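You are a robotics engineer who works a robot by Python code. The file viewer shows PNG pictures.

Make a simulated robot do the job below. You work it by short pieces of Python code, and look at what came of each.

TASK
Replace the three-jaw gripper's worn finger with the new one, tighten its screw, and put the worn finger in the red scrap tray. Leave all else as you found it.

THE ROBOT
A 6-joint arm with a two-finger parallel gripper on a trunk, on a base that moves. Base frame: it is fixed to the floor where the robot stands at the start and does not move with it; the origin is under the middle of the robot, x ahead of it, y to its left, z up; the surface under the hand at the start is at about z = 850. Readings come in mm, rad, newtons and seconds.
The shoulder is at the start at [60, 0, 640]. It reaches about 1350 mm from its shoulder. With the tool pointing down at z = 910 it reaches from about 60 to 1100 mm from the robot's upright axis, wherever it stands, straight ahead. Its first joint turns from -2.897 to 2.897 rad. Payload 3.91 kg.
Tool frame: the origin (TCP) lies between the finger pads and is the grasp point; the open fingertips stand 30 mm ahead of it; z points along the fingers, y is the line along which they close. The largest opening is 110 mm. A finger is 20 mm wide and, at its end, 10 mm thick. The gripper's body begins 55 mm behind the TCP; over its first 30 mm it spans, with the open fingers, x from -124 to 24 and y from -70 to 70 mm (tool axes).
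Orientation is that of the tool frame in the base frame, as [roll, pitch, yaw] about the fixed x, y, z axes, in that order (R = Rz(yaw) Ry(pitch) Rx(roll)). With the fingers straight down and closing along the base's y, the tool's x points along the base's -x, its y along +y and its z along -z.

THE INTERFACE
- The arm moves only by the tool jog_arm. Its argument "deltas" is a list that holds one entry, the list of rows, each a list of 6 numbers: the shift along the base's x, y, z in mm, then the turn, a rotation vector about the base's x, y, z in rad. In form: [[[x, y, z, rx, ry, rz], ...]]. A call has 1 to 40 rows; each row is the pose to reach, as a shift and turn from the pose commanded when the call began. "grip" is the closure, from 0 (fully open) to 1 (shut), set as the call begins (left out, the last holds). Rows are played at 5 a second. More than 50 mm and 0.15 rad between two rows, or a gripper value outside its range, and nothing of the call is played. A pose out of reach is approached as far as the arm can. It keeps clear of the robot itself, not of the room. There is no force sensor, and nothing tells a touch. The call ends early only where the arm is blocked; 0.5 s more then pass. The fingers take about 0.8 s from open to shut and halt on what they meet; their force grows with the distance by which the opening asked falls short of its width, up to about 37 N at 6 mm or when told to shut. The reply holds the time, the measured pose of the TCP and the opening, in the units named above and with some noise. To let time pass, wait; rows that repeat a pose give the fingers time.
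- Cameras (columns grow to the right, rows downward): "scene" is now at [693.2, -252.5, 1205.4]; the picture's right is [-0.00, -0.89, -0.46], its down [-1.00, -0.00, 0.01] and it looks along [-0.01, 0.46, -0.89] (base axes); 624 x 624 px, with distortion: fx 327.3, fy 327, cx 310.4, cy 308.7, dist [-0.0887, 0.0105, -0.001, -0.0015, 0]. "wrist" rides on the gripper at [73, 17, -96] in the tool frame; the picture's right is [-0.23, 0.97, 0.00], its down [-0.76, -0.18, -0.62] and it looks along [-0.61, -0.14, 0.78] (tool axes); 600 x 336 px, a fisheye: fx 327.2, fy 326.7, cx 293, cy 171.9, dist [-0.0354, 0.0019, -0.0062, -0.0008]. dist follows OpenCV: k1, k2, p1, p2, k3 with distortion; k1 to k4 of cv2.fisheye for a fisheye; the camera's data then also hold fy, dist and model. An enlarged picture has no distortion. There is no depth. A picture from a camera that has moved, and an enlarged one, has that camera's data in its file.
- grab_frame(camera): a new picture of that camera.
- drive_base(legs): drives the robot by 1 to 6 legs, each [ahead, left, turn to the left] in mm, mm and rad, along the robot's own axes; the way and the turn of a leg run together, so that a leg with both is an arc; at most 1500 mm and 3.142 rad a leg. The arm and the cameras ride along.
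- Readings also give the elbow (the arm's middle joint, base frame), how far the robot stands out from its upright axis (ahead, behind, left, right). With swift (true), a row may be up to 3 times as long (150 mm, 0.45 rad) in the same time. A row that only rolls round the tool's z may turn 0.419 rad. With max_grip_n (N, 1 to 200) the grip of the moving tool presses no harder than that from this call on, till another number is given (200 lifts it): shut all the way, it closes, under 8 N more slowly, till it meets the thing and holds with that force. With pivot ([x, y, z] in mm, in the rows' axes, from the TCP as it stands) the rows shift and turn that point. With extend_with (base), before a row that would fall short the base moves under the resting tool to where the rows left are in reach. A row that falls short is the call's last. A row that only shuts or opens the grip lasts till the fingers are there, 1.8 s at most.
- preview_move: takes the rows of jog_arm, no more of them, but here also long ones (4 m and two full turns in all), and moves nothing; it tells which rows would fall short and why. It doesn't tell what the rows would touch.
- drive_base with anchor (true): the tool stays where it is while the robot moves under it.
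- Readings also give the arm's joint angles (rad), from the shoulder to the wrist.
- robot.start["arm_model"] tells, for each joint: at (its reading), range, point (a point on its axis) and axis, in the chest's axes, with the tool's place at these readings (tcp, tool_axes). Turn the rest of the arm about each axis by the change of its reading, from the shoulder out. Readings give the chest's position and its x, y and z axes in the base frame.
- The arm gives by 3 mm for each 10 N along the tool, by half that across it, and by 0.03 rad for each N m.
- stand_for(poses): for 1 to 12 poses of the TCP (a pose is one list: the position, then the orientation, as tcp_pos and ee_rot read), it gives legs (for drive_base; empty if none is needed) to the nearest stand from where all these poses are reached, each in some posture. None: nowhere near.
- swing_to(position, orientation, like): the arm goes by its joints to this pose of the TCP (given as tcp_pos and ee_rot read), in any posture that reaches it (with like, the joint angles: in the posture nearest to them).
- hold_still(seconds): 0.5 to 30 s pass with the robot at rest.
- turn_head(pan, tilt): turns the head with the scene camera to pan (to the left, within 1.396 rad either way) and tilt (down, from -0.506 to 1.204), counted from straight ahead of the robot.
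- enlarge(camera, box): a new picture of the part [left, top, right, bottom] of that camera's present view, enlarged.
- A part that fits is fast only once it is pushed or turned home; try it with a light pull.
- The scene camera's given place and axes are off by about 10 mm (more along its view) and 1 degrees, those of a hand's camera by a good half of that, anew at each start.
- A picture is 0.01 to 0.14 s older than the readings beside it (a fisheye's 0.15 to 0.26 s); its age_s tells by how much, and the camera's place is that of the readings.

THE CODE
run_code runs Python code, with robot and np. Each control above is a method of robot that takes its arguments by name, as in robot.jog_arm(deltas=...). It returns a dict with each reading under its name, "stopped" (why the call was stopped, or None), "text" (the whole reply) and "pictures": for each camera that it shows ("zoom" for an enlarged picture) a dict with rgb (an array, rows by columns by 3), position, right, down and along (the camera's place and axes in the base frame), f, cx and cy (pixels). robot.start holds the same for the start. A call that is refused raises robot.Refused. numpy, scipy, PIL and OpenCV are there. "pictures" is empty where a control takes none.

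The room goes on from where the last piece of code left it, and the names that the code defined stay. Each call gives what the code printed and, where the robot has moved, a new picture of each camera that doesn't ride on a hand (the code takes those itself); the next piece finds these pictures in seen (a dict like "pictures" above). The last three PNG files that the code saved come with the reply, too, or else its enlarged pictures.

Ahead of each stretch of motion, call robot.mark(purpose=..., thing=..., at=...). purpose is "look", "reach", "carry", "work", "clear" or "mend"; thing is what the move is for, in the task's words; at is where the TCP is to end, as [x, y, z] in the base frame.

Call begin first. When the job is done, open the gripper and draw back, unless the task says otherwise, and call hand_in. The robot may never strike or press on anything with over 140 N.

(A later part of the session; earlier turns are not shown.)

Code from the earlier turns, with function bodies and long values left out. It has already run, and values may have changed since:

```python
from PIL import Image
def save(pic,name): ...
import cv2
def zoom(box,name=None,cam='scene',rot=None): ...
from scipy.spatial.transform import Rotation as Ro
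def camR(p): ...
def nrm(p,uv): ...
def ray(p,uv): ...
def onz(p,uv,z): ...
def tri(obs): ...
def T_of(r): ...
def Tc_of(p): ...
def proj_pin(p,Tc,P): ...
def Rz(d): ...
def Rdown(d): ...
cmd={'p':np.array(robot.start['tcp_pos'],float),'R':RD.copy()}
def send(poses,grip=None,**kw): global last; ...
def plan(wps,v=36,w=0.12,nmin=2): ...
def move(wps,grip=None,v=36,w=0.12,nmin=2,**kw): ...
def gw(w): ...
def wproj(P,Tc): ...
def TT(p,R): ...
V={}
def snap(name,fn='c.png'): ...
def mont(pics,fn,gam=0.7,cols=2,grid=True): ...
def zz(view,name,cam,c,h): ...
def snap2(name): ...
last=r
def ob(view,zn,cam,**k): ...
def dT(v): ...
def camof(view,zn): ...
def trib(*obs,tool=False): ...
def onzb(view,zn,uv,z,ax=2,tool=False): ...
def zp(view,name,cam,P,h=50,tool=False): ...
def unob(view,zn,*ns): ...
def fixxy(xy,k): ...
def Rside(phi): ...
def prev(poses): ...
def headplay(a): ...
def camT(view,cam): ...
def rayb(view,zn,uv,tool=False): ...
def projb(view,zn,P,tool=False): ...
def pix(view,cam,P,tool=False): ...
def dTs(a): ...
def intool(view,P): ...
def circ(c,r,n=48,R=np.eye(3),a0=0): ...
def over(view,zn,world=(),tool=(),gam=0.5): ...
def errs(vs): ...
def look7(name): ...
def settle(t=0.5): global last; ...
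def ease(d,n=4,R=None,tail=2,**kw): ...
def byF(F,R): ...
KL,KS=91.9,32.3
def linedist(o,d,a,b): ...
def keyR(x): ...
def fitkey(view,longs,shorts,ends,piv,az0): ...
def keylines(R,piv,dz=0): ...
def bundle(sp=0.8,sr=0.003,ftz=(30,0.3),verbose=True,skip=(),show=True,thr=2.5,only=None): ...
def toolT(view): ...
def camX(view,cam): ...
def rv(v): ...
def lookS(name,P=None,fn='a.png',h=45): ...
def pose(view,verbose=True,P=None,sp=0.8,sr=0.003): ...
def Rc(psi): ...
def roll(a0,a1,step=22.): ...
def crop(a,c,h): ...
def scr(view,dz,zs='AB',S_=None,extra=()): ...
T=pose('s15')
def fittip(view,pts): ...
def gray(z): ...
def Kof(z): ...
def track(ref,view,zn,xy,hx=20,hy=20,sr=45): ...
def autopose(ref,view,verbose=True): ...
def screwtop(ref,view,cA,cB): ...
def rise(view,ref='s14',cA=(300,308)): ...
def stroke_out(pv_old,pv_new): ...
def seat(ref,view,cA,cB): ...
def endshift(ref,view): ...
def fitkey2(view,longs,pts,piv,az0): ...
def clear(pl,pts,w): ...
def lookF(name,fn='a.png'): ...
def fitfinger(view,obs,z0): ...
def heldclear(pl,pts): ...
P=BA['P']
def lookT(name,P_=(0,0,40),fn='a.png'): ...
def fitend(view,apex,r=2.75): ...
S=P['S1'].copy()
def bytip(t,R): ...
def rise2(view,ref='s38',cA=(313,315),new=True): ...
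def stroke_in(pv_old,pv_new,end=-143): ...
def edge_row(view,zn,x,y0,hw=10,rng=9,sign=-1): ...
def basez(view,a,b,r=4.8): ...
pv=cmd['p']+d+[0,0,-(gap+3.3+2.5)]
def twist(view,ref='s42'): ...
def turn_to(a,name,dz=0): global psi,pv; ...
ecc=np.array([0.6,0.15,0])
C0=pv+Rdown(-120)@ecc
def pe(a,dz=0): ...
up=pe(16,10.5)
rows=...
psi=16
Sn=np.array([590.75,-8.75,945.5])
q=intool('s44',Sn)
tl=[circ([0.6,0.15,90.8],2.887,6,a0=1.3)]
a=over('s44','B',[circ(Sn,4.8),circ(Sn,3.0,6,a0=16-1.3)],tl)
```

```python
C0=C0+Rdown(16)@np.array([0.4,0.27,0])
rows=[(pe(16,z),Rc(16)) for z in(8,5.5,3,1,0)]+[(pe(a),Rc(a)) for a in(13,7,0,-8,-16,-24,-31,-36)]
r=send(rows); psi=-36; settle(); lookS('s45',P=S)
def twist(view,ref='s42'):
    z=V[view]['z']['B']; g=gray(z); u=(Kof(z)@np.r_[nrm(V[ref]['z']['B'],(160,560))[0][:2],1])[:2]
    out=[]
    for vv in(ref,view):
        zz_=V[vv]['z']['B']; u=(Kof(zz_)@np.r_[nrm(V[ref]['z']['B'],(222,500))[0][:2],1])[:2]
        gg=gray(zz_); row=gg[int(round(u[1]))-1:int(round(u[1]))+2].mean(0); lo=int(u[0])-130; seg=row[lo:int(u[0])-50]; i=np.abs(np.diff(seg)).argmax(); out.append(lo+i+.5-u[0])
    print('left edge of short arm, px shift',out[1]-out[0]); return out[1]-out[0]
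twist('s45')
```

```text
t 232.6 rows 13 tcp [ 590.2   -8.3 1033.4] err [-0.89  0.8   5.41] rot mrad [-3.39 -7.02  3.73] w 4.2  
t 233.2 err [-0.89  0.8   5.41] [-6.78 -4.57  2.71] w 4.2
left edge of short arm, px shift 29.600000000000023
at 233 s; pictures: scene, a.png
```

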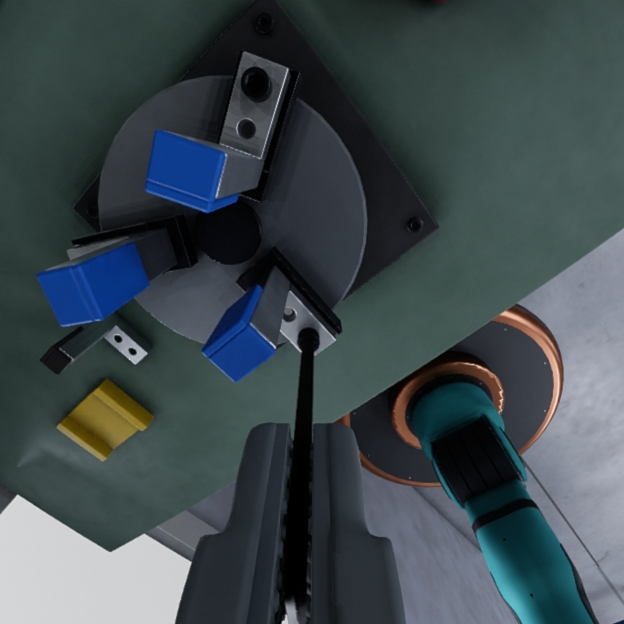

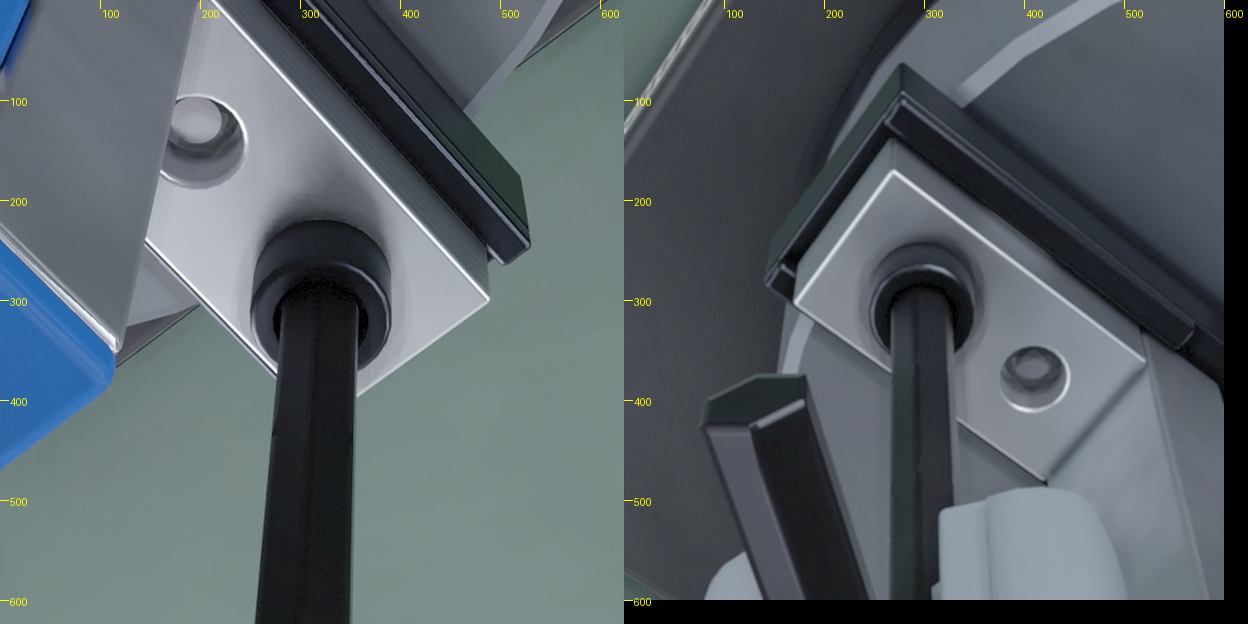

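```python
def twist(view,ref='s45',c=(127,427)):
    d,u,q=track(ref,view,'B',nrm(V[ref]['z']['B'],(128,432))[0][:2],hx=42,hy=22,sr=110)
    uv=(Kof(V[view]['z']['B'])@np.r_[nrm(V[ref]['z']['B'],c)[0][:2],1])[:2]+d
    e=onzb(view,'B',uv,-3.6,tool=True); print('short arm end',uv,e,'q',round(float(q),2),'lag deg',-np.degrees((e[1]+0.19)/32).round(1))
def turn_to(a,name):
    global psi
    n=max(2,int(abs(a-psi)/3)); A=[psi+(a-psi)*k/n for k in range(1,n+1)]
    send([(pe(x),Rc(x)) for x in A]); psi=a; settle(); lookS(name,P=S); twist(name)
twist('s45')
turn_to(-44,'s46')
```

```text
short arm end [127.   427.01] [32.28 -0.86 -3.6 ] q 1.0 lag deg 1.2
t 234.0 rows 2 tcp [ 590.4   -8.5 1033.4] err [-0.62  0.65  5.41] rot mrad [-1.02 -2.79 10.36] w 4.2  
t 234.5 err [-0.82  0.65  5.41] [-1.75 -2.09  3.35] w 4.2
short arm end [123.65 426.65] [32.33 -1.01 -3.6 ] q 0.99 lag deg 1.5
at 235 s; pictures: scene, a.png
```

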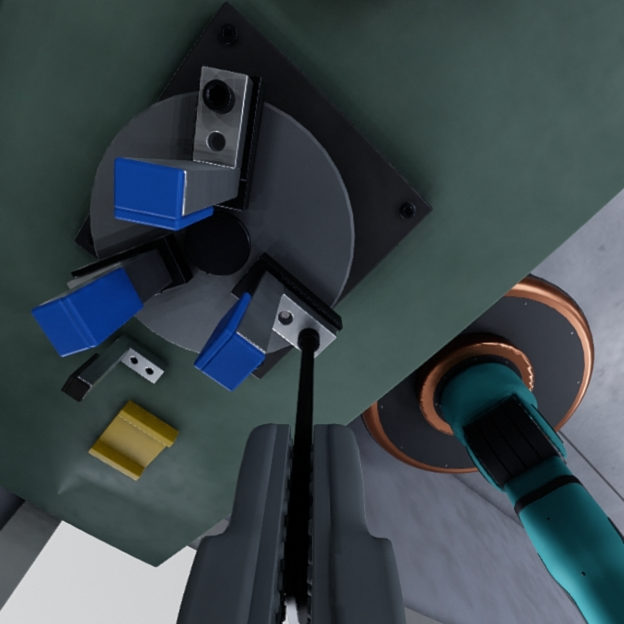

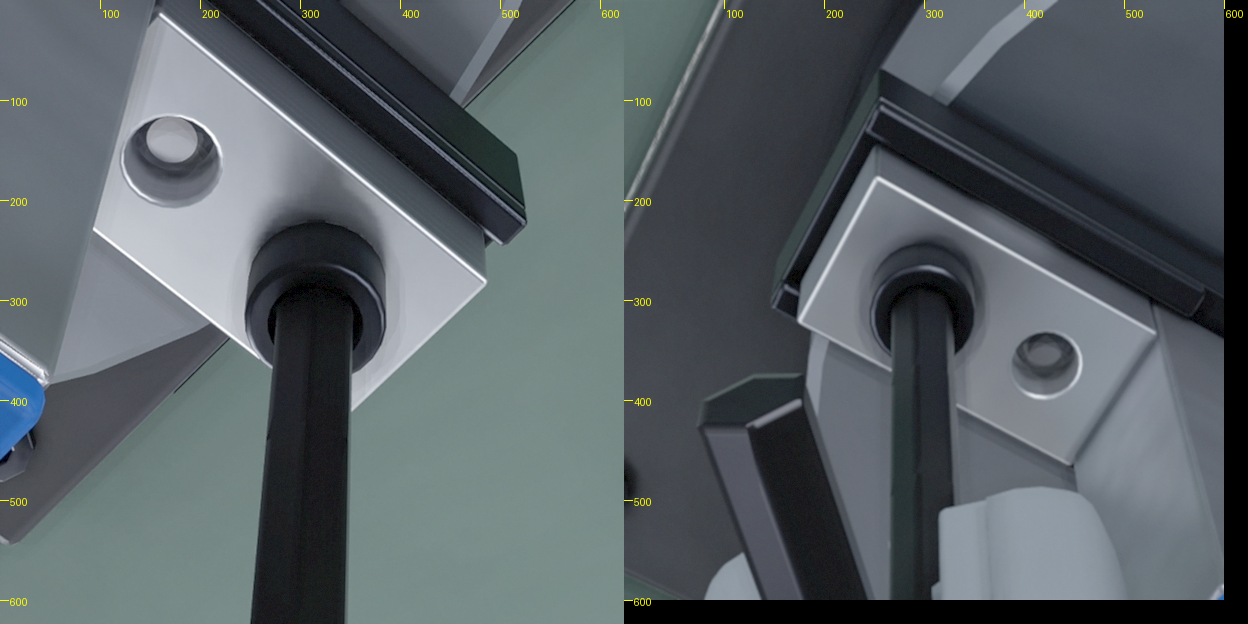

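```python
for a in(-59,-74,-89):
    turn_to(a,'t%d'%-a)
    er=Ro.from_matrix(T_of(last)[:3,:3]@cmd['R'].T).as_rotvec()[2]
    if last['grip_width']>4.7 or er>0.014 or T_of(last)[2,3]-cmd['p'][2]>6.8: break
```

```text
t 236.1 rows 5 tcp [ 590.    -8.6 1033.4] err [-0.87  0.62  5.41] rot mrad [-2.67 -4.98  7.16] w 4.2  
t 236.6 err [-0.87  0.62  5.41] [-3.2  -4.12  3.16] w 4.2
short arm end [121.16 426.38] [32.37 -1.11 -3.6 ] q 0.97 lag deg 1.7
t 237.9 rows 5 tcp [ 589.4   -9.  1032.9] err [-1.32  0.25  4.91] rot mrad [ 3.8  -2.65  6.95] w 4.2  
t 238.4 err [-1.22  0.25  4.91] [ 0.51 -5.69  3.96] w 4.3
short arm end [111.55 426.95] [32.39 -1.27 -3.6 ] q 0.94 lag deg 1.9
t 239.9 rows 5 tcp [ 589.4   -8.8 1032.8] err [-1.15  0.43  4.81] rot mrad [ 1.72 -4.36 11.75] w 4.3  
t 240.4 err [-1.15  0.43  4.81] [ 0.69 -3.39  4.75] w 4.3
short arm end [105.65 426.86] [32.45 -1.53 -3.6 ] q 0.86 lag deg 2.4
at 240 s; pictures: scene, a.png
```

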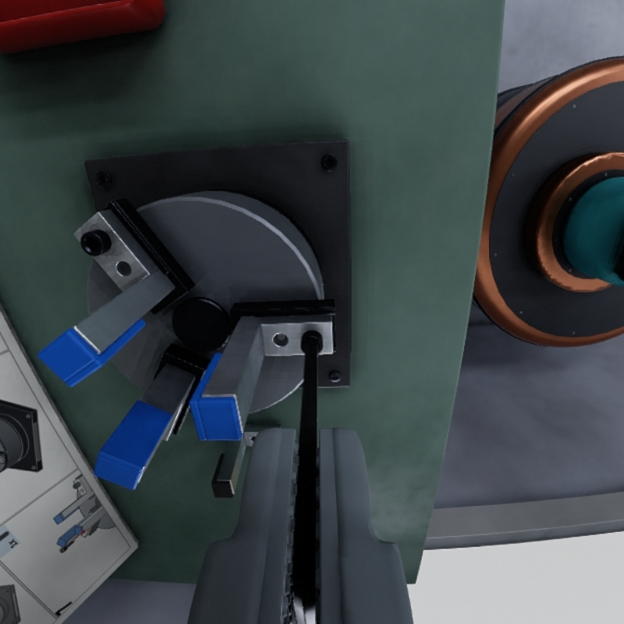

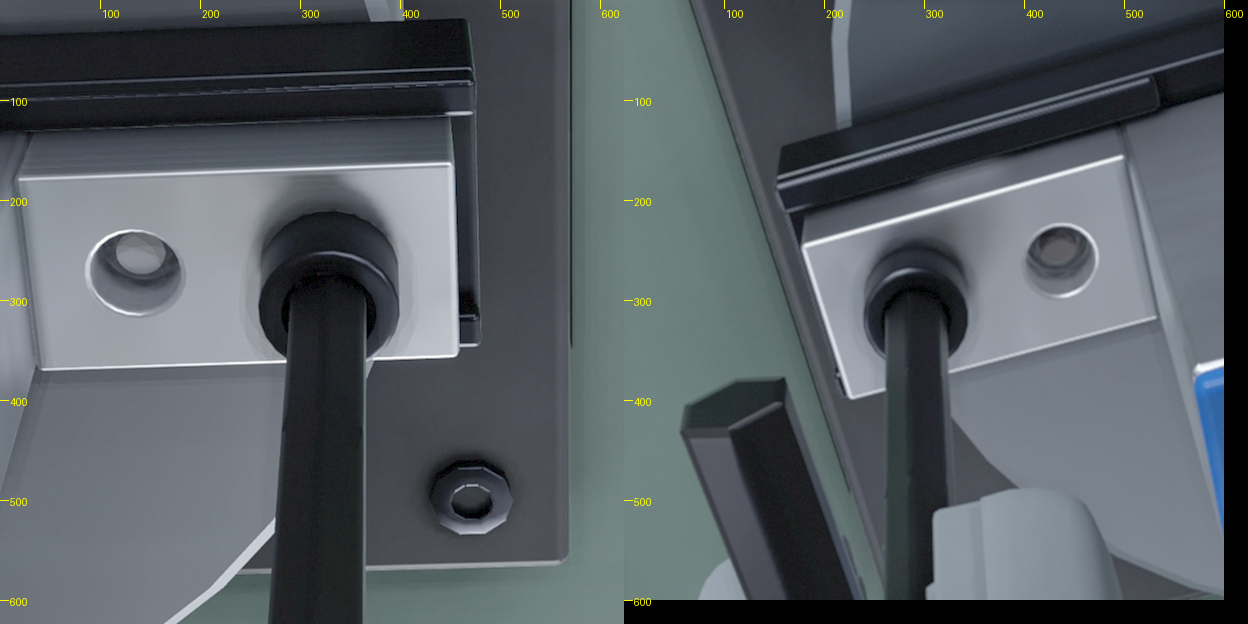

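```python
ob('t89','A','C',F1m=(451,164),F1p=(457,355),G1m=(20,179),G1p=(40,369),H1=(133,272),PB=(471,500)); ob('t89','B','W',F1p=(179,246),F1m=(227,398),G1p=(499,157),H1=(438,260)); pose('t89')
print(trib(('t89','A',(329,310)),('t89','B',(292.5,314))),'start:',trib(('s13','A',(303.5,320)),('s13','B',(308,326))))
def twist(view,ref='t89',c=(107,429)):
    d,u,q=track(ref,view,'B',nrm(V[ref]['z']['B'],(108,432))[0][:2],hx=42,hy=22,sr=100)
    uv=(Kof(V[view]['z']['B'])@np.r_[nrm(V[ref]['z']['B'],c)[0][:2],1])[:2]+d
    e=onzb(view,'B',uv,-3.6,tool=True); lag=-np.degrees((e[1]+0.19)/32); print('short arm end',uv,e,'q',round(float(q),2),'lag deg',lag.round(1)); LAG.append((psi,lag))
LAG=[]; twist('t89')
for a in(-101,-113,-125):
    turn_to(a,'t%d'%-a)
    er=Ro.from_matrix(T_of(last)[:3,:3]@cmd['R'].T).as_rotvec()[2]
    if last['grip_width']>4.7 or er>0.012 or T_of(last)[2,3]-cmd['p'][2]>6.8 or LAG[-1][1]-LAG[-2][1]>1.2: break
```

```text
t89 rms 0.53 max 1.0 tcp [ 590.32   -8.53 1033.27] real-cmd [-0.23  0.7   5.28] [-0.67 -4.4   5.33]
(array([590.68,  -8.36, 945.2 ]), [0.08, 0.08]) start: (array([590.63,  -8.91, 945.7 ]), [0.02, 0.02])
short arm end [107.01 429.01] [32.34 -1.5  -3.6 ] q 1.0 lag deg 2.3
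t 241.6 rows 4 tcp [ 589.5   -8.6 1032.8] err [-0.93  0.59  4.81] rot mrad [ 0.11 -1.34 11.19] w 4.3  
t 242.1 err [-0.93  0.49  4.81] [-0.27 -3.31  5.19] w 4.8
short arm end [102.35 429.76] [32.35 -1.72 -3.6 ] q 0.92 lag deg 2.7
at 242 s; pictures: scene, a.png
```

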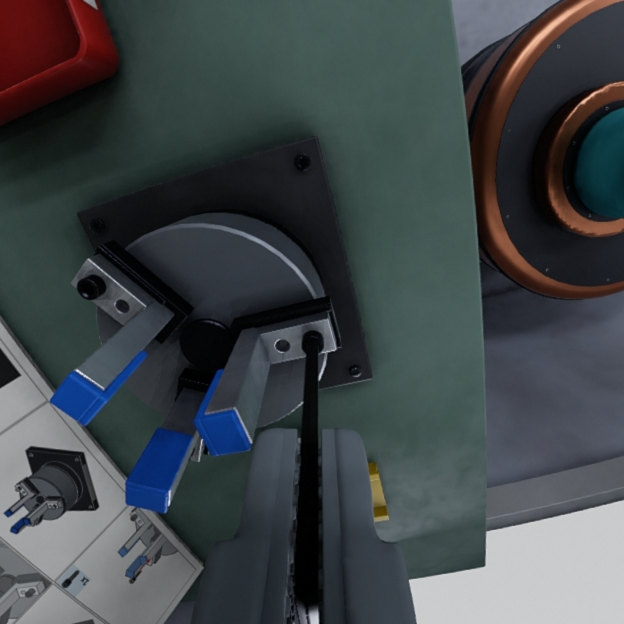

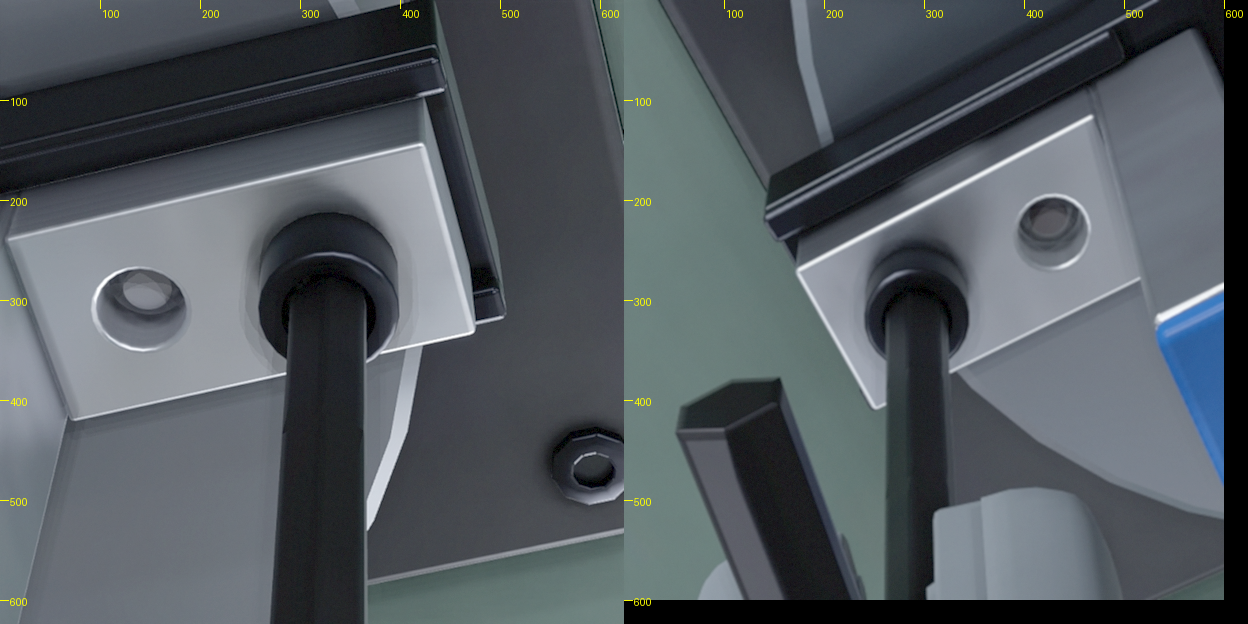

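```python
for a in(-113,-125,-137,-149,-161):
    turn_to(a,'t%d'%-a)
    er=Ro.from_matrix(T_of(last)[:3,:3]@cmd['R'].T).as_rotvec()[2]
    if last['grip_width']>5.3 or er>0.012 or T_of(last)[2,3]-cmd['p'][2]>6.8 or abs(LAG[-1][1]-LAG[-2][1])>1.2: break
```

```text
t 243.4 rows 4 tcp [ 589.4   -8.7 1032.8] err [-0.92  0.42  4.81] rot mrad [ 0.04 -7.88  9.62] w 4.8  
t 243.9 err [-1.02  0.32  4.81] [-1.58 -3.95  4.63] w 4.8
short arm end [ 96.2  428.59] [32.77 -1.89 -3.6 ] q 0.73 lag deg 3.0
t 245.1 rows 4 tcp [ 589.2   -9.1 1032.8] err [-1.03 -0.07  4.81] rot mrad [-0.75 -9.53 11.05] w 4.8  
t 245.6 err [-0.73 -0.07  4.81] [-0.38 -3.71  7.07] w 4.8
short arm end [ 45.13 415.15] [34.   -4.23 -3.6 ] q 0.72 lag deg 7.2
at 246 s; pictures: scene, a.png
```

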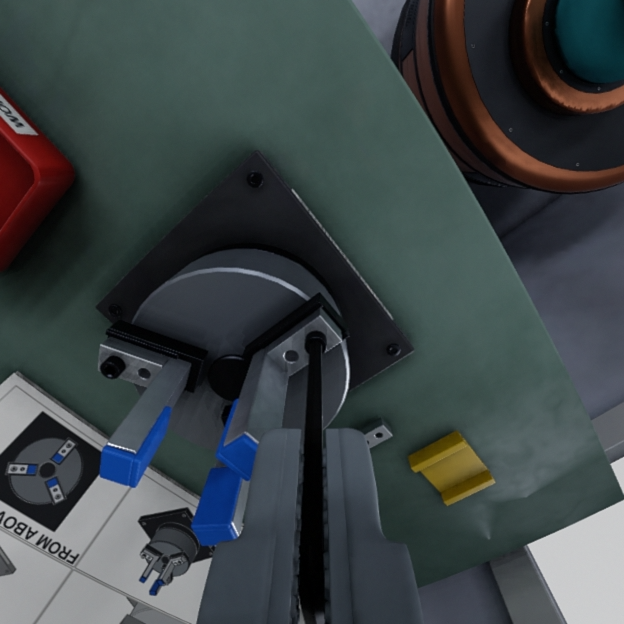

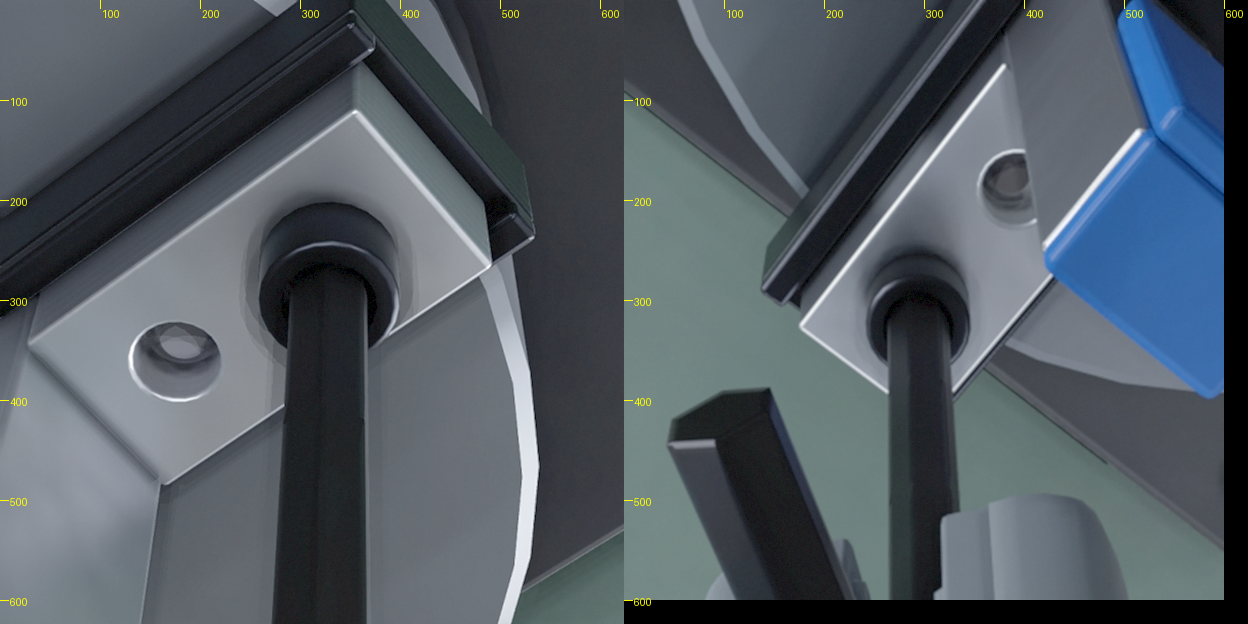

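```python
def lagof(view,uv):
    e=onzb(view,'B',uv,-3.6,tool=True); lag=-np.degrees((e[1]+0.19)/32); print(view,'end',e,'lag',lag.round(1)); return lag
lagof('t125',(91,441))
ob('t125','A','C',F1m=(356,112),F1p=(490,265),G1m=(29,344),G1p=(163,484),H1=(175,361)); ob('t125','B','W',F1p=(177,325),G1p=(380,66)); pose('t125')
print('screw top',trib(('t125','A',(330,300)),('t125','B',(294.5,323))))
def twist(view): pass
turn_to(-118,'s47')
```

```text
t125 end [32.32 -2.59 -3.6 ] lag 4.3
t125 rms 0.68 max 1.6 tcp [ 590.4    -8.95 1033.16] real-cmd [0.17 0.08 5.17] [-0.02 -4.06  7.09]
screw top (array([590.59,  -8.51, 945.37]), [0.02, 0.02])
t 246.3 rows 2 tcp [ 588.9   -7.8 1033. ] err [-1.38  1.29  5.01] rot mrad [ 0.61 -5.15 -5.11] w 4.7  
t 246.8 err [-1.38  1.29  5.01] [ 0.61 -5.15 -5.11] w 4.7
at 247 s; pictures: scene, a.png
```

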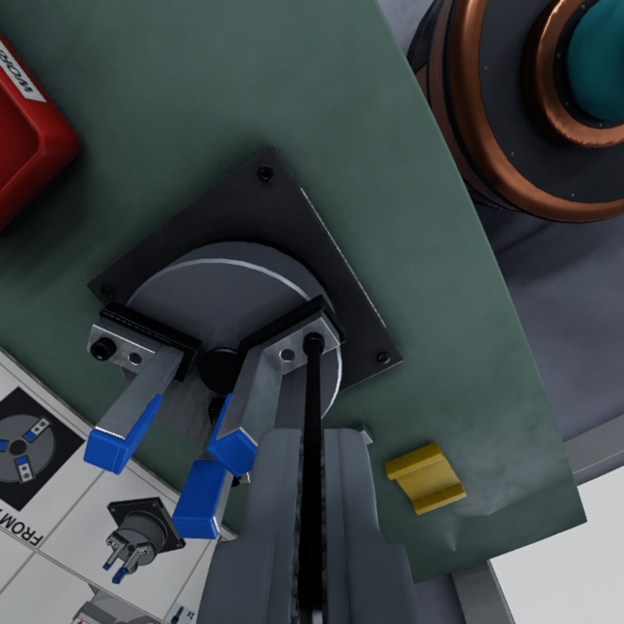

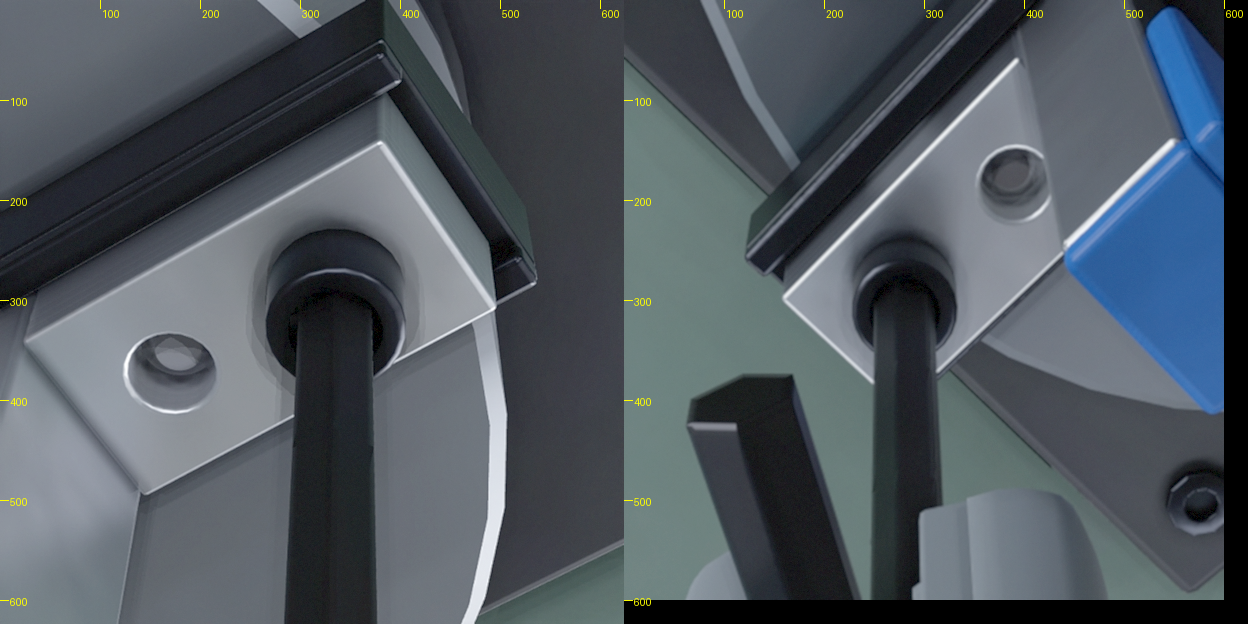

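```python
lagof('s47',(112,425))
autopose('s42','s47'); a=screwtop('s42','s42',(312,319),(306,310)); b=screwtop('s42','s47',(312,319),(306,310)); print('sunk',a[2]-b[2])
autopose('s12','s47'); a=screwtop('s12','s12',(307,316),(305,316)); b=screwtop('s12','s47',(307,316),(305,316)); print('vs start',a[2]-b[2])
# foot against jaw
for v,fm,jm in(('s12',(362,136),(362,33)),('s42',(353,131),(351,30)),('s47',(381,142),(382,41))):
    d1,u1,c1=track('s42',v,'A',nrm(V['s42']['z']['A'],(353,131))[0][:2],sr=60); d2,u2,c2=track('s42',v,'A',nrm(V['s42']['z']['A'],(360,55))[0][:2],hx=25,hy=30,sr=60); print(v,d1,d2,d1-d2,c1,c2)
mont([crop(V[v]['z']['A']['rgb'],c,130) for v,c in(('s12',(330,215)),('s42',(330,218)),('s47',(355,228)))],'a.png',gam=0.45,grid=False,cols=3)
```

```text
s47 end [32.33 -0.65 -3.6 ] lag 0.8
s47 rms 0.48 max 0.9 tcp [ 589.45   -9.11 1033.35] real-cmd [-0.83 -0.02  5.36] [-1.04 -5.51 -6.8 ]
screw top [590.77  -8.68 945.83] [0.01, 0.01] in tool [ 0.72  0.11 87.76]
screw top [590.6   -8.58 945.72] [0.02, 0.02] in tool [ 0.86  0.17 87.64]
sunk 0.11514999421831362
s47 rms 0.75 max 1.5 tcp [ 589.5    -9.17 1033.25] real-cmd [-0.78 -0.08  5.26] [-1.13 -5.27 -3.78]
screw top [590.69  -8.83 945.47] [0.0, 0.0] in tool [-0.1  -0.18 88.51]
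screw top [590.74  -8.46 945.33] [0.02, 0.02] in tool [ 1.08  0.19 87.93]
vs start 0.14699022885042723
s12 [13.47 -7.24] [15.12 -8.9 ] [-1.65  1.66] 0.98062587 0.8276344
s42 [-0. -0.] [-0. -0.] [-0. -0.] 0.9999981 1.0
s47 [1.02 4.62] [4.82 5.2 ] [-3.8  -0.57] 0.9939537 0.953318
at 247 s; pictures: a.png
```

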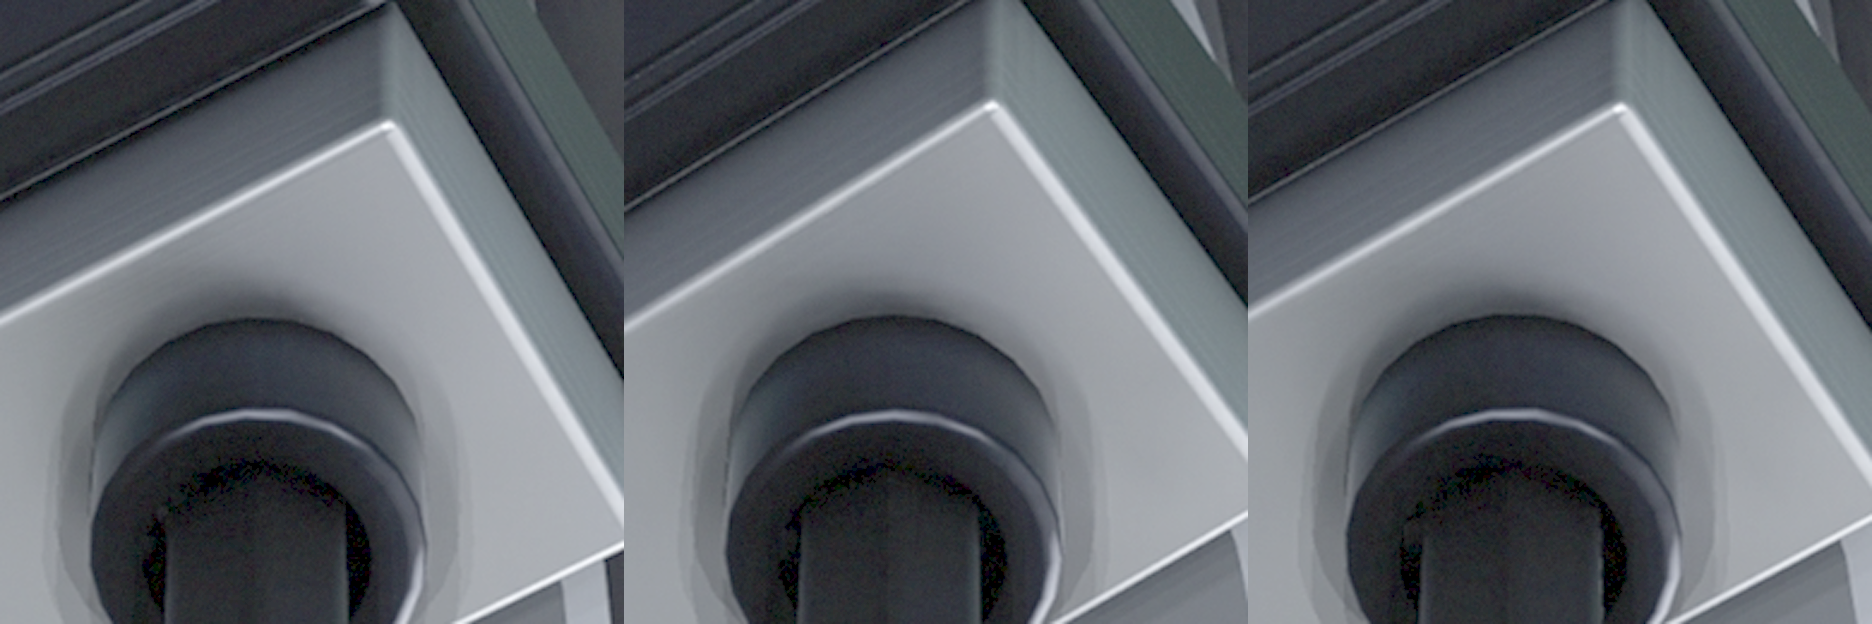

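```python
turn_to(-139,'s48')
```

```text
t 248.6 rows 7 tcp [ 589.4   -7.6 1032.9] err [-0.74  1.31  4.91] rot mrad [-4.62 -7.39 14.4 ] w 5.3  
t 249.1 err [-0.34  0.51  4.11] [-1.15 -8.32  9.39] w 5.2
at 249 s; pictures: scene, a.png
```

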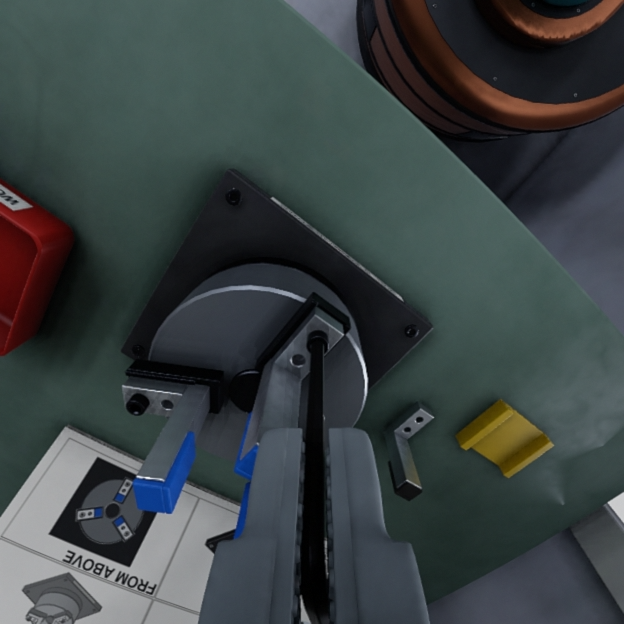

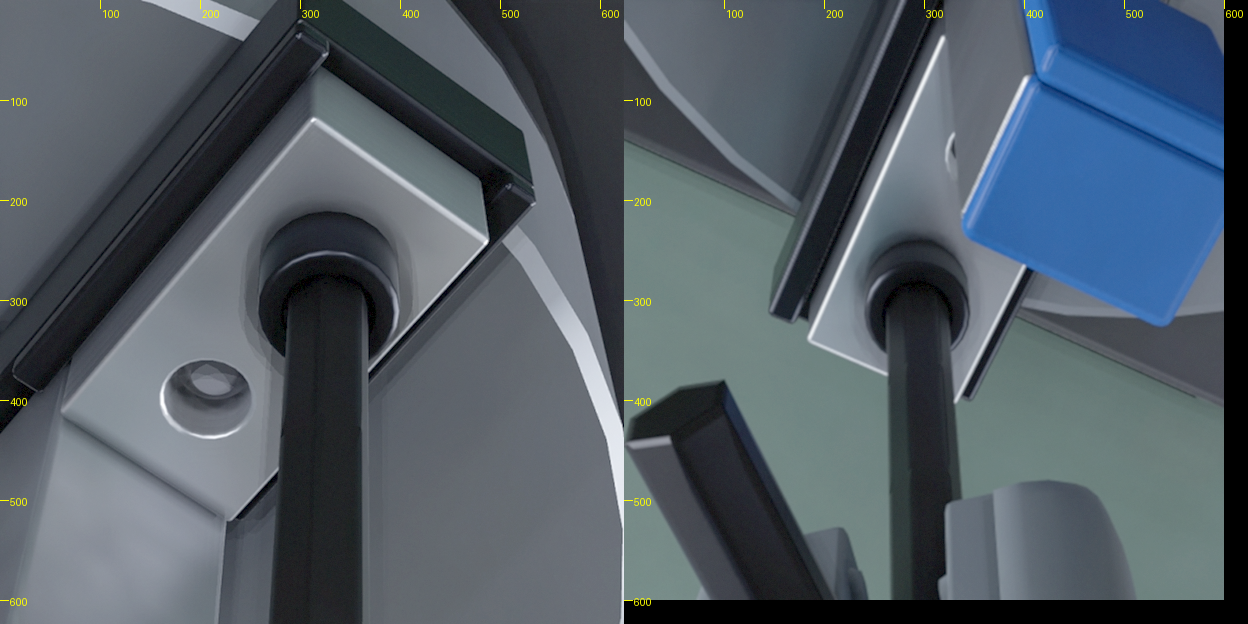

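```python
lagof('s48',(48,438))
z=zz('s48','L1','scene',(305,222),45); z=zz('s48','L2','scene',(365,268),50)
a0=P['PA']+[-7,0,0]; b0=P['PB']+[-7,0,0]; u=(b0-a0)/np.linalg.norm(b0-a0); u[2]=0
def rect(view,zn,o,ex,ey,W,Hh,s):
    src=projb(view,zn,np.array([o,o+ex*W,o+ex*W+ey*Hh,o+ey*Hh])).astype(np.float32); dst=np.array([[0,0],[W*s,0],[W*s,Hh*s],[0,Hh*s]],np.float32)
    return cv2.warpPerspective(np.asarray(V[view]['z'][zn]['rgb']).astype(np.uint8),cv2.getPerspectiveTransform(src,dst),(int(W*s),int(Hh*s)),flags=cv2.INTER_CUBIC)
o=np.r_[b0[:2],875]-u*10
ims=[rect('s48',k,o,-u,np.array([0,0,-1.]),126,35,9) for k in('L1','L2')]
Image.fromarray((((np.vstack(ims))/255.)**.6*255).astype(np.uint8)).save('a.png')
```

```text
s48 end [32.3  -4.59 -3.6 ] lag 7.9
at 249 s; pictures: a.png
```

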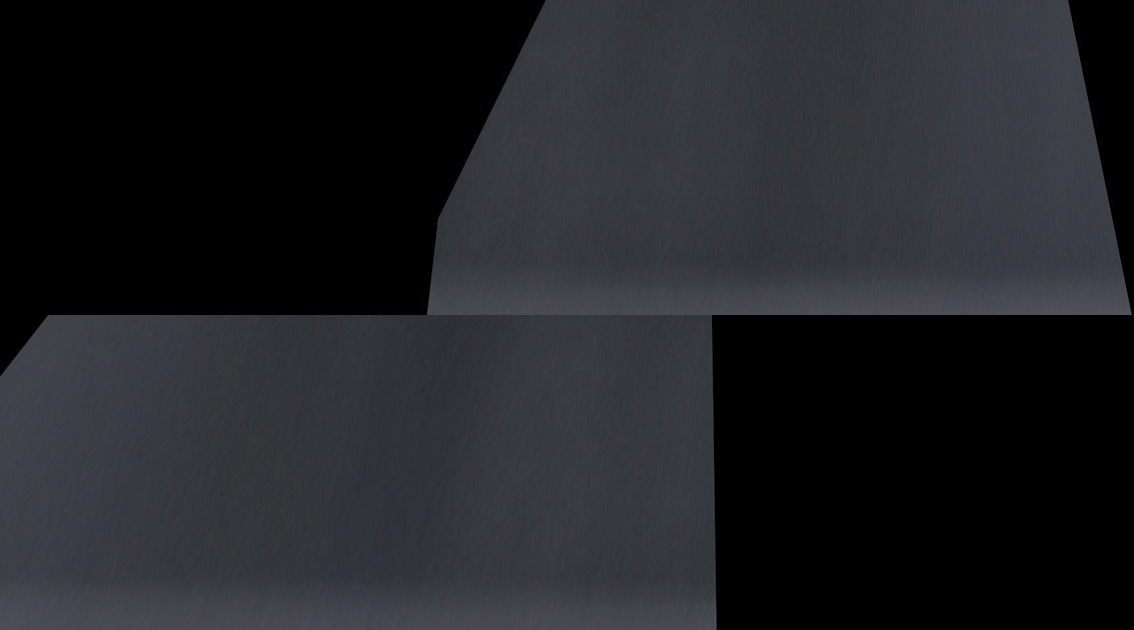

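```python
def strip(img,p0,p1,hw,sx,sy):
    p0,p1=np.array(p0,float),np.array(p1,float); L=np.linalg.norm(p1-p0); e=(p1-p0)/L; n=np.array([-e[1],e[0]])
    src=np.float32([p0-n*hw,p1-n*hw,p1+n*hw]); dst=np.float32([[0,0],[L*sx,0],[L*sx,2*hw*sy]])
    return cv2.warpAffine(np.asarray(img).astype(np.uint8),cv2.getAffineTransform(src,dst),(int(L*sx),int(2*hw*sy)),flags=cv2.INTER_CUBIC)
a=strip(V['s34']['sfull']['rgb'],(420,227),(193,309),9,5,12)
Image.fromarray(((a/255.)**.6*255).astype(np.uint8)).save('a.png')
mont([V['s48']['z']['L1'],V['s48']['z']['L2']],'b.png')
```

```text
at 249 s; pictures: a.png, b.png
```

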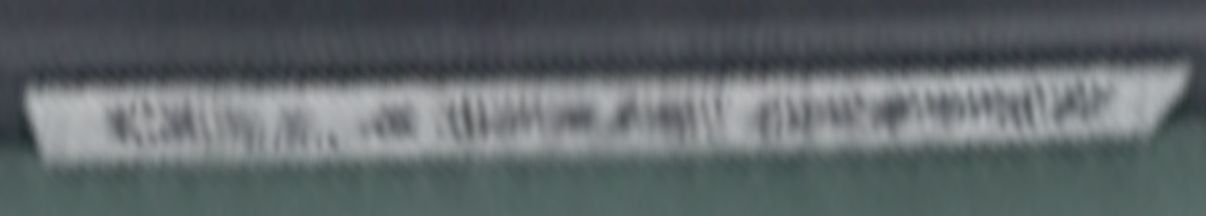

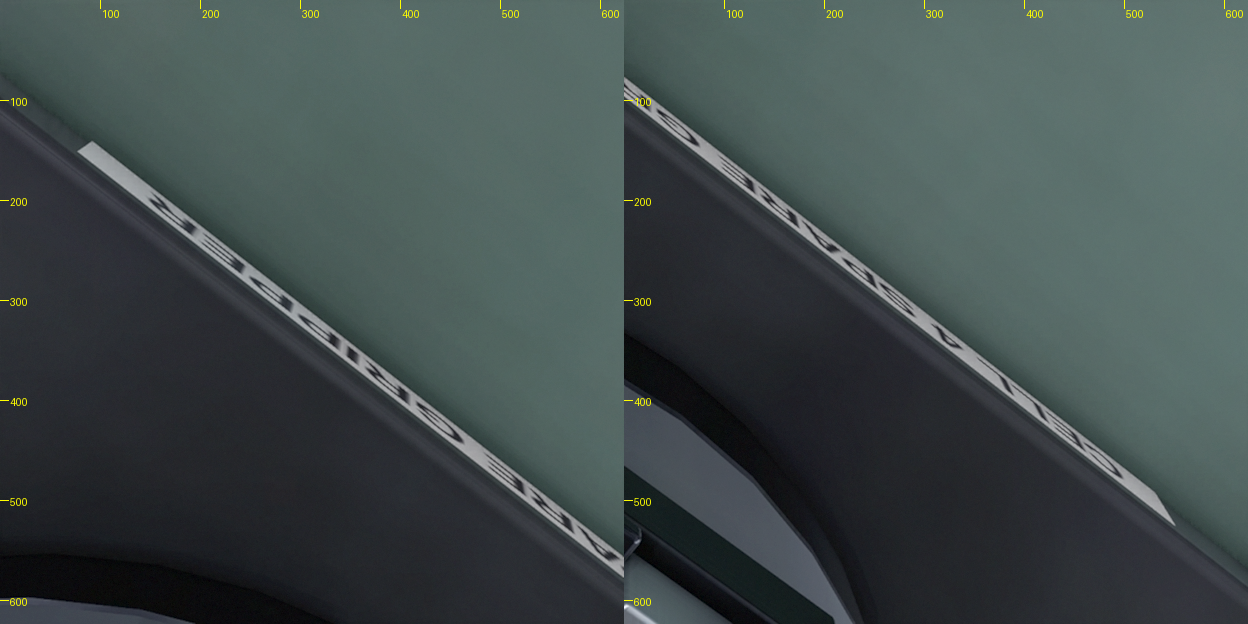

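```python
import inspect
ecc2=np.array([7.5,0.15,0])
def pe2(a,dz=0): return C0-Rdown(a)@ecc2+[0,0,dz]
pc=C0+[0,0,3.0]
rows=[(pe(-135,1.5),Rc(-135)),(pe(-131,3.0),Rc(-131)),(pc,Rc(-127))]
A=roll(-127,41)
rows+=[(pc,Rc(a)) for a in A]
rows+=[((pc+pe2(49,3))/2,Rc(46)),(pe2(49,3),Rc(49))]
print(np.round(A,1)); print(prev(rows))
robot.mark(purpose='reach',thing='hex key (new hold for the last tightening pull)',at=[float(x) for x in pe2(49,5)])
send(rows,grip=gw(80)); psi=49
settle(); lookS('t1',P=np.array([S[0],S[1],1010.]),h=110)
mont([V['t1']['sfull'],V['t1']['full']],'b.png')
```

```text
[-119.7  -97.8  -75.9  -54.   -32.   -10.1   11.8   33.7   41. ]
would fall short: row 13, 14 (row 13: joint 6 at its end (1 is at the shoulder); short by 3.0 mm and 2.443 rad; another posture of the arm reaches the last pose; with extend_with the robot looks for a place from which the rows are in reach)
t 252.4 rows 14 tcp [ 595.5   -2.8 1032.7] err [-0.23  0.27  1.71] rot mrad [-3.27 -0.2   2.38] w 79.9  
t 252.9 err [-0.63  0.17  1.91] [-3.27 -0.2   2.38] w 79.9
at 253 s; pictures: scene, a.png, b.png
```

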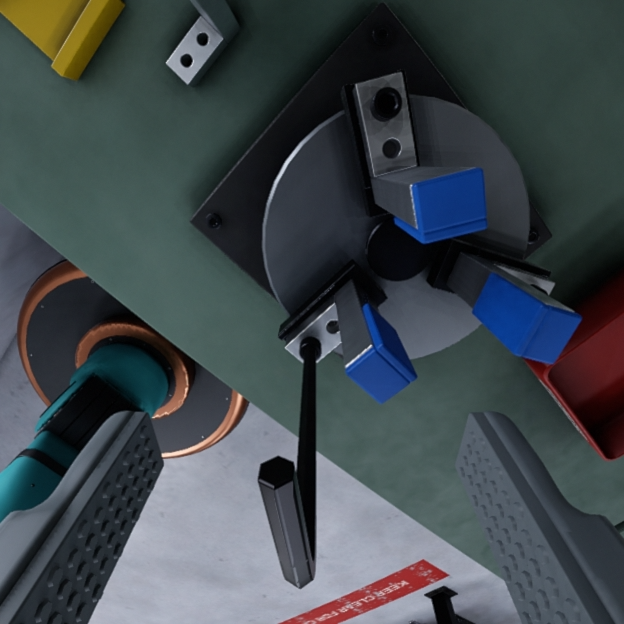

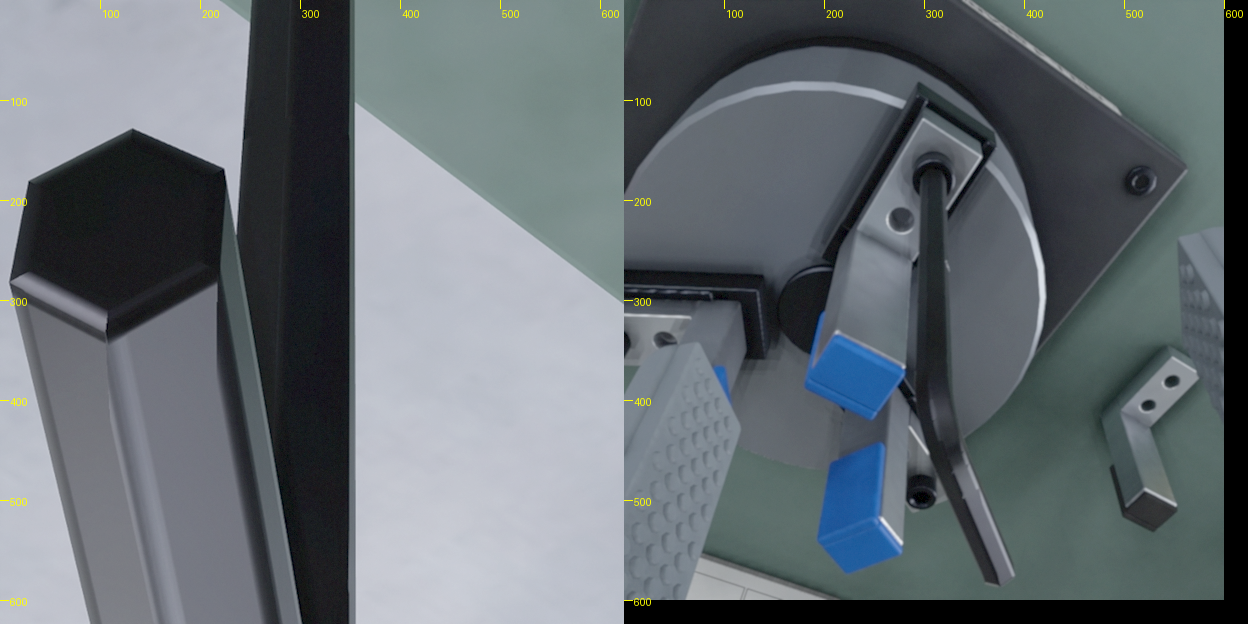

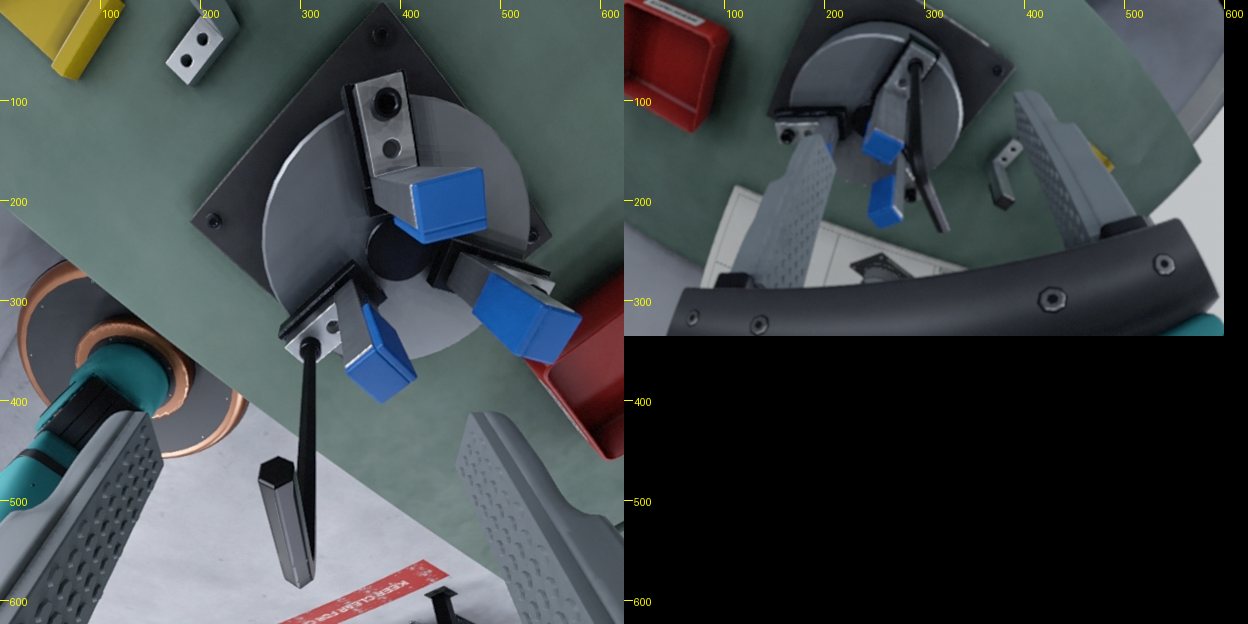

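```python
e=trib(('t1','A',(118,229)),('t1','B',(377,578)),tool=True); print(e)
a=zp('t1','C','C',np.array([-5,-2,0.]),110,tool=True); b=zp('t1','D','W',np.array([-5,-2,0.]),50,tool=True)
mont([a,b],'a.png',gam=0.55)
```

```text
(array([-27.19,   3.4 ,  -1.57]), [0.06, 0.06])
at 253 s; pictures: a.png
```

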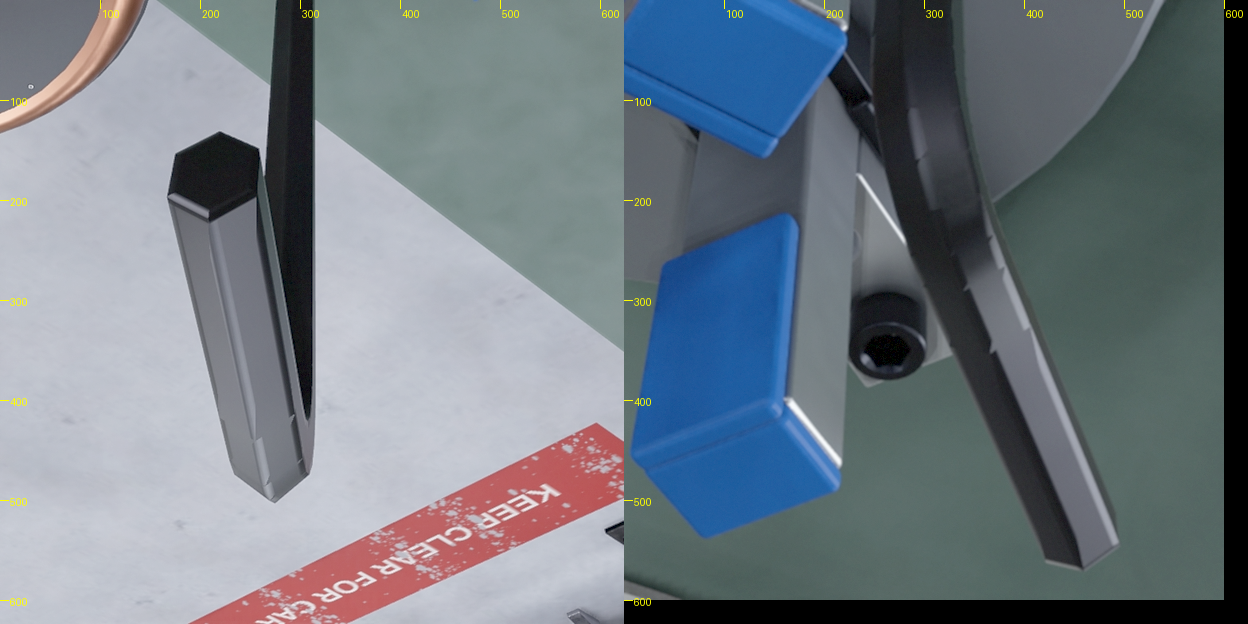

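```python
piv=np.array([S[0],S[1],943.5])
Rk,tip=fitkey2('t1',[('C',(293.5,10)),('C',(290.5,120)),('D',(288,10)),('B',(309,230)),('B',(309,300)),('A',(301,20))],[('A',(118,229),[KS,0,KL]),('B',(377,578),[KS,0,KL])],piv,49)
T=pose('t1') if 'pose' in globals() else V['t1']['T']
print(T[:3,3],V['t1']['T'][:3,3])
top=tip+Rk@[0,0,KL]; end=tip+Rk@[KS,0,KL]
for n,q in (('tip',tip),('top',top),('end',end)): print(n,q,T[:3,:3].T@(q-T[:3,3]))
```

```text
tilt deg [-1.61  0.31] az 53.98646351144526 dz 1.1338521471511096 res [-0.56 -0.25 -0.7   0.3  -0.12 -0.27 -0.05  0.02  0.03  0.27 -0.22  0.06  0.57]
code52:11: RuntimeWarning: Mean of empty slice.
  if verbose: print(view,'rms',np.sqrt((so.fun[:-6]**2).mean()).round(2),'max',np.abs(so.fun[:-6]).max().round(1),'tcp',T[:3,3],'real-cmd',T[:3,3]-C[:3,3],Ro.from_matrix(T[:3,:3]@C[:3,:3].T).as_rotvec()*1000)
numpy/_core/_methods.py:144: RuntimeWarning: invalid value encountered in scalar divide
  ret = ret.dtype.type(ret / rcount)
Traceback (most recent call last):
  File "code122", line 3, in <module>
    T=pose('t1') if 'pose' in globals() else V['t1']['T']
      ~~~~^^^^^^
  File "code52", line 11, in pose
    if verbose: print(view,'rms',np.sqrt((so.fun[:-6]**2).mean()).round(2),'max',np.abs(so.fun[:-6]).max().round(1),'tcp',T[:3,3],'real-cmd',T[:3,3]-C[:3,3],Ro.from_matrix(T[:3,:3]@C[:3,:3].T).as_rotvec()*1000)
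                                                                                 ~~~~~~~~~~~~~~~~~~~~~~~^^
ValueError: zero-size array to reduction operation maximum which has no identity
at 253 s; pictures: none, as the robot has not moved
```

```python
ecc2=np.array([9.0,0.0,0])
robot.mark(purpose='reach',thing='hex key',at=[float(x) for x in pe2(52,5)])
send([(pe2(52,3),Rc(52))],grip=1.0); psi=52
send([(pe2(52,3),Rc(52))]) if last['grip_width']>8 else None
robot.mark(purpose='work',thing="new finger's screw (tighten)",at=[float(x) for x in pe2(10,5)])
def turn2(a,name,dz=0.8,step=4.):
    global psi
    n=max(2,int(np.ceil(abs(a-psi)/step))); A=[psi+(a-psi)*k/n for k in range(1,n+1)]
    send([(pe2(x,dz),Rc(x)) for x in A]); psi=a; settle()
    snap2(name); a_=zp(name,'A','C',np.array([-5,-2,0.]),110,tool=True); b=zp(name,'B','W',np.array([-5,-2,0.]),50,tool=True)
    c=zp(name,'C','C',S,50); d=zp(name,'D','W',S,45)
    mont([a_,b,c,d],'a.png',gam=0.55)
print(last['grip_width'])
if last['grip_width']<8: turn2(10,'t2')
```

```text
t 253.7 rows 1 tcp [ 595.9   -1.6 1033. ] err [-0.34 -0.06  2.01] rot mrad [ 5.76 -3.57  3.02] w 4.5  
4.5
t 256.4 rows 11 tcp [ 600.   -6. 1033.] err [0.44 1.07 4.21] rot mrad [-4.54 -1.8  24.05] w 5.7  
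t 257.0 err [0.44 1.17 4.21] [-4.54 -1.79 22.05] w 5.7
at 257 s; pictures: scene, a.png
```

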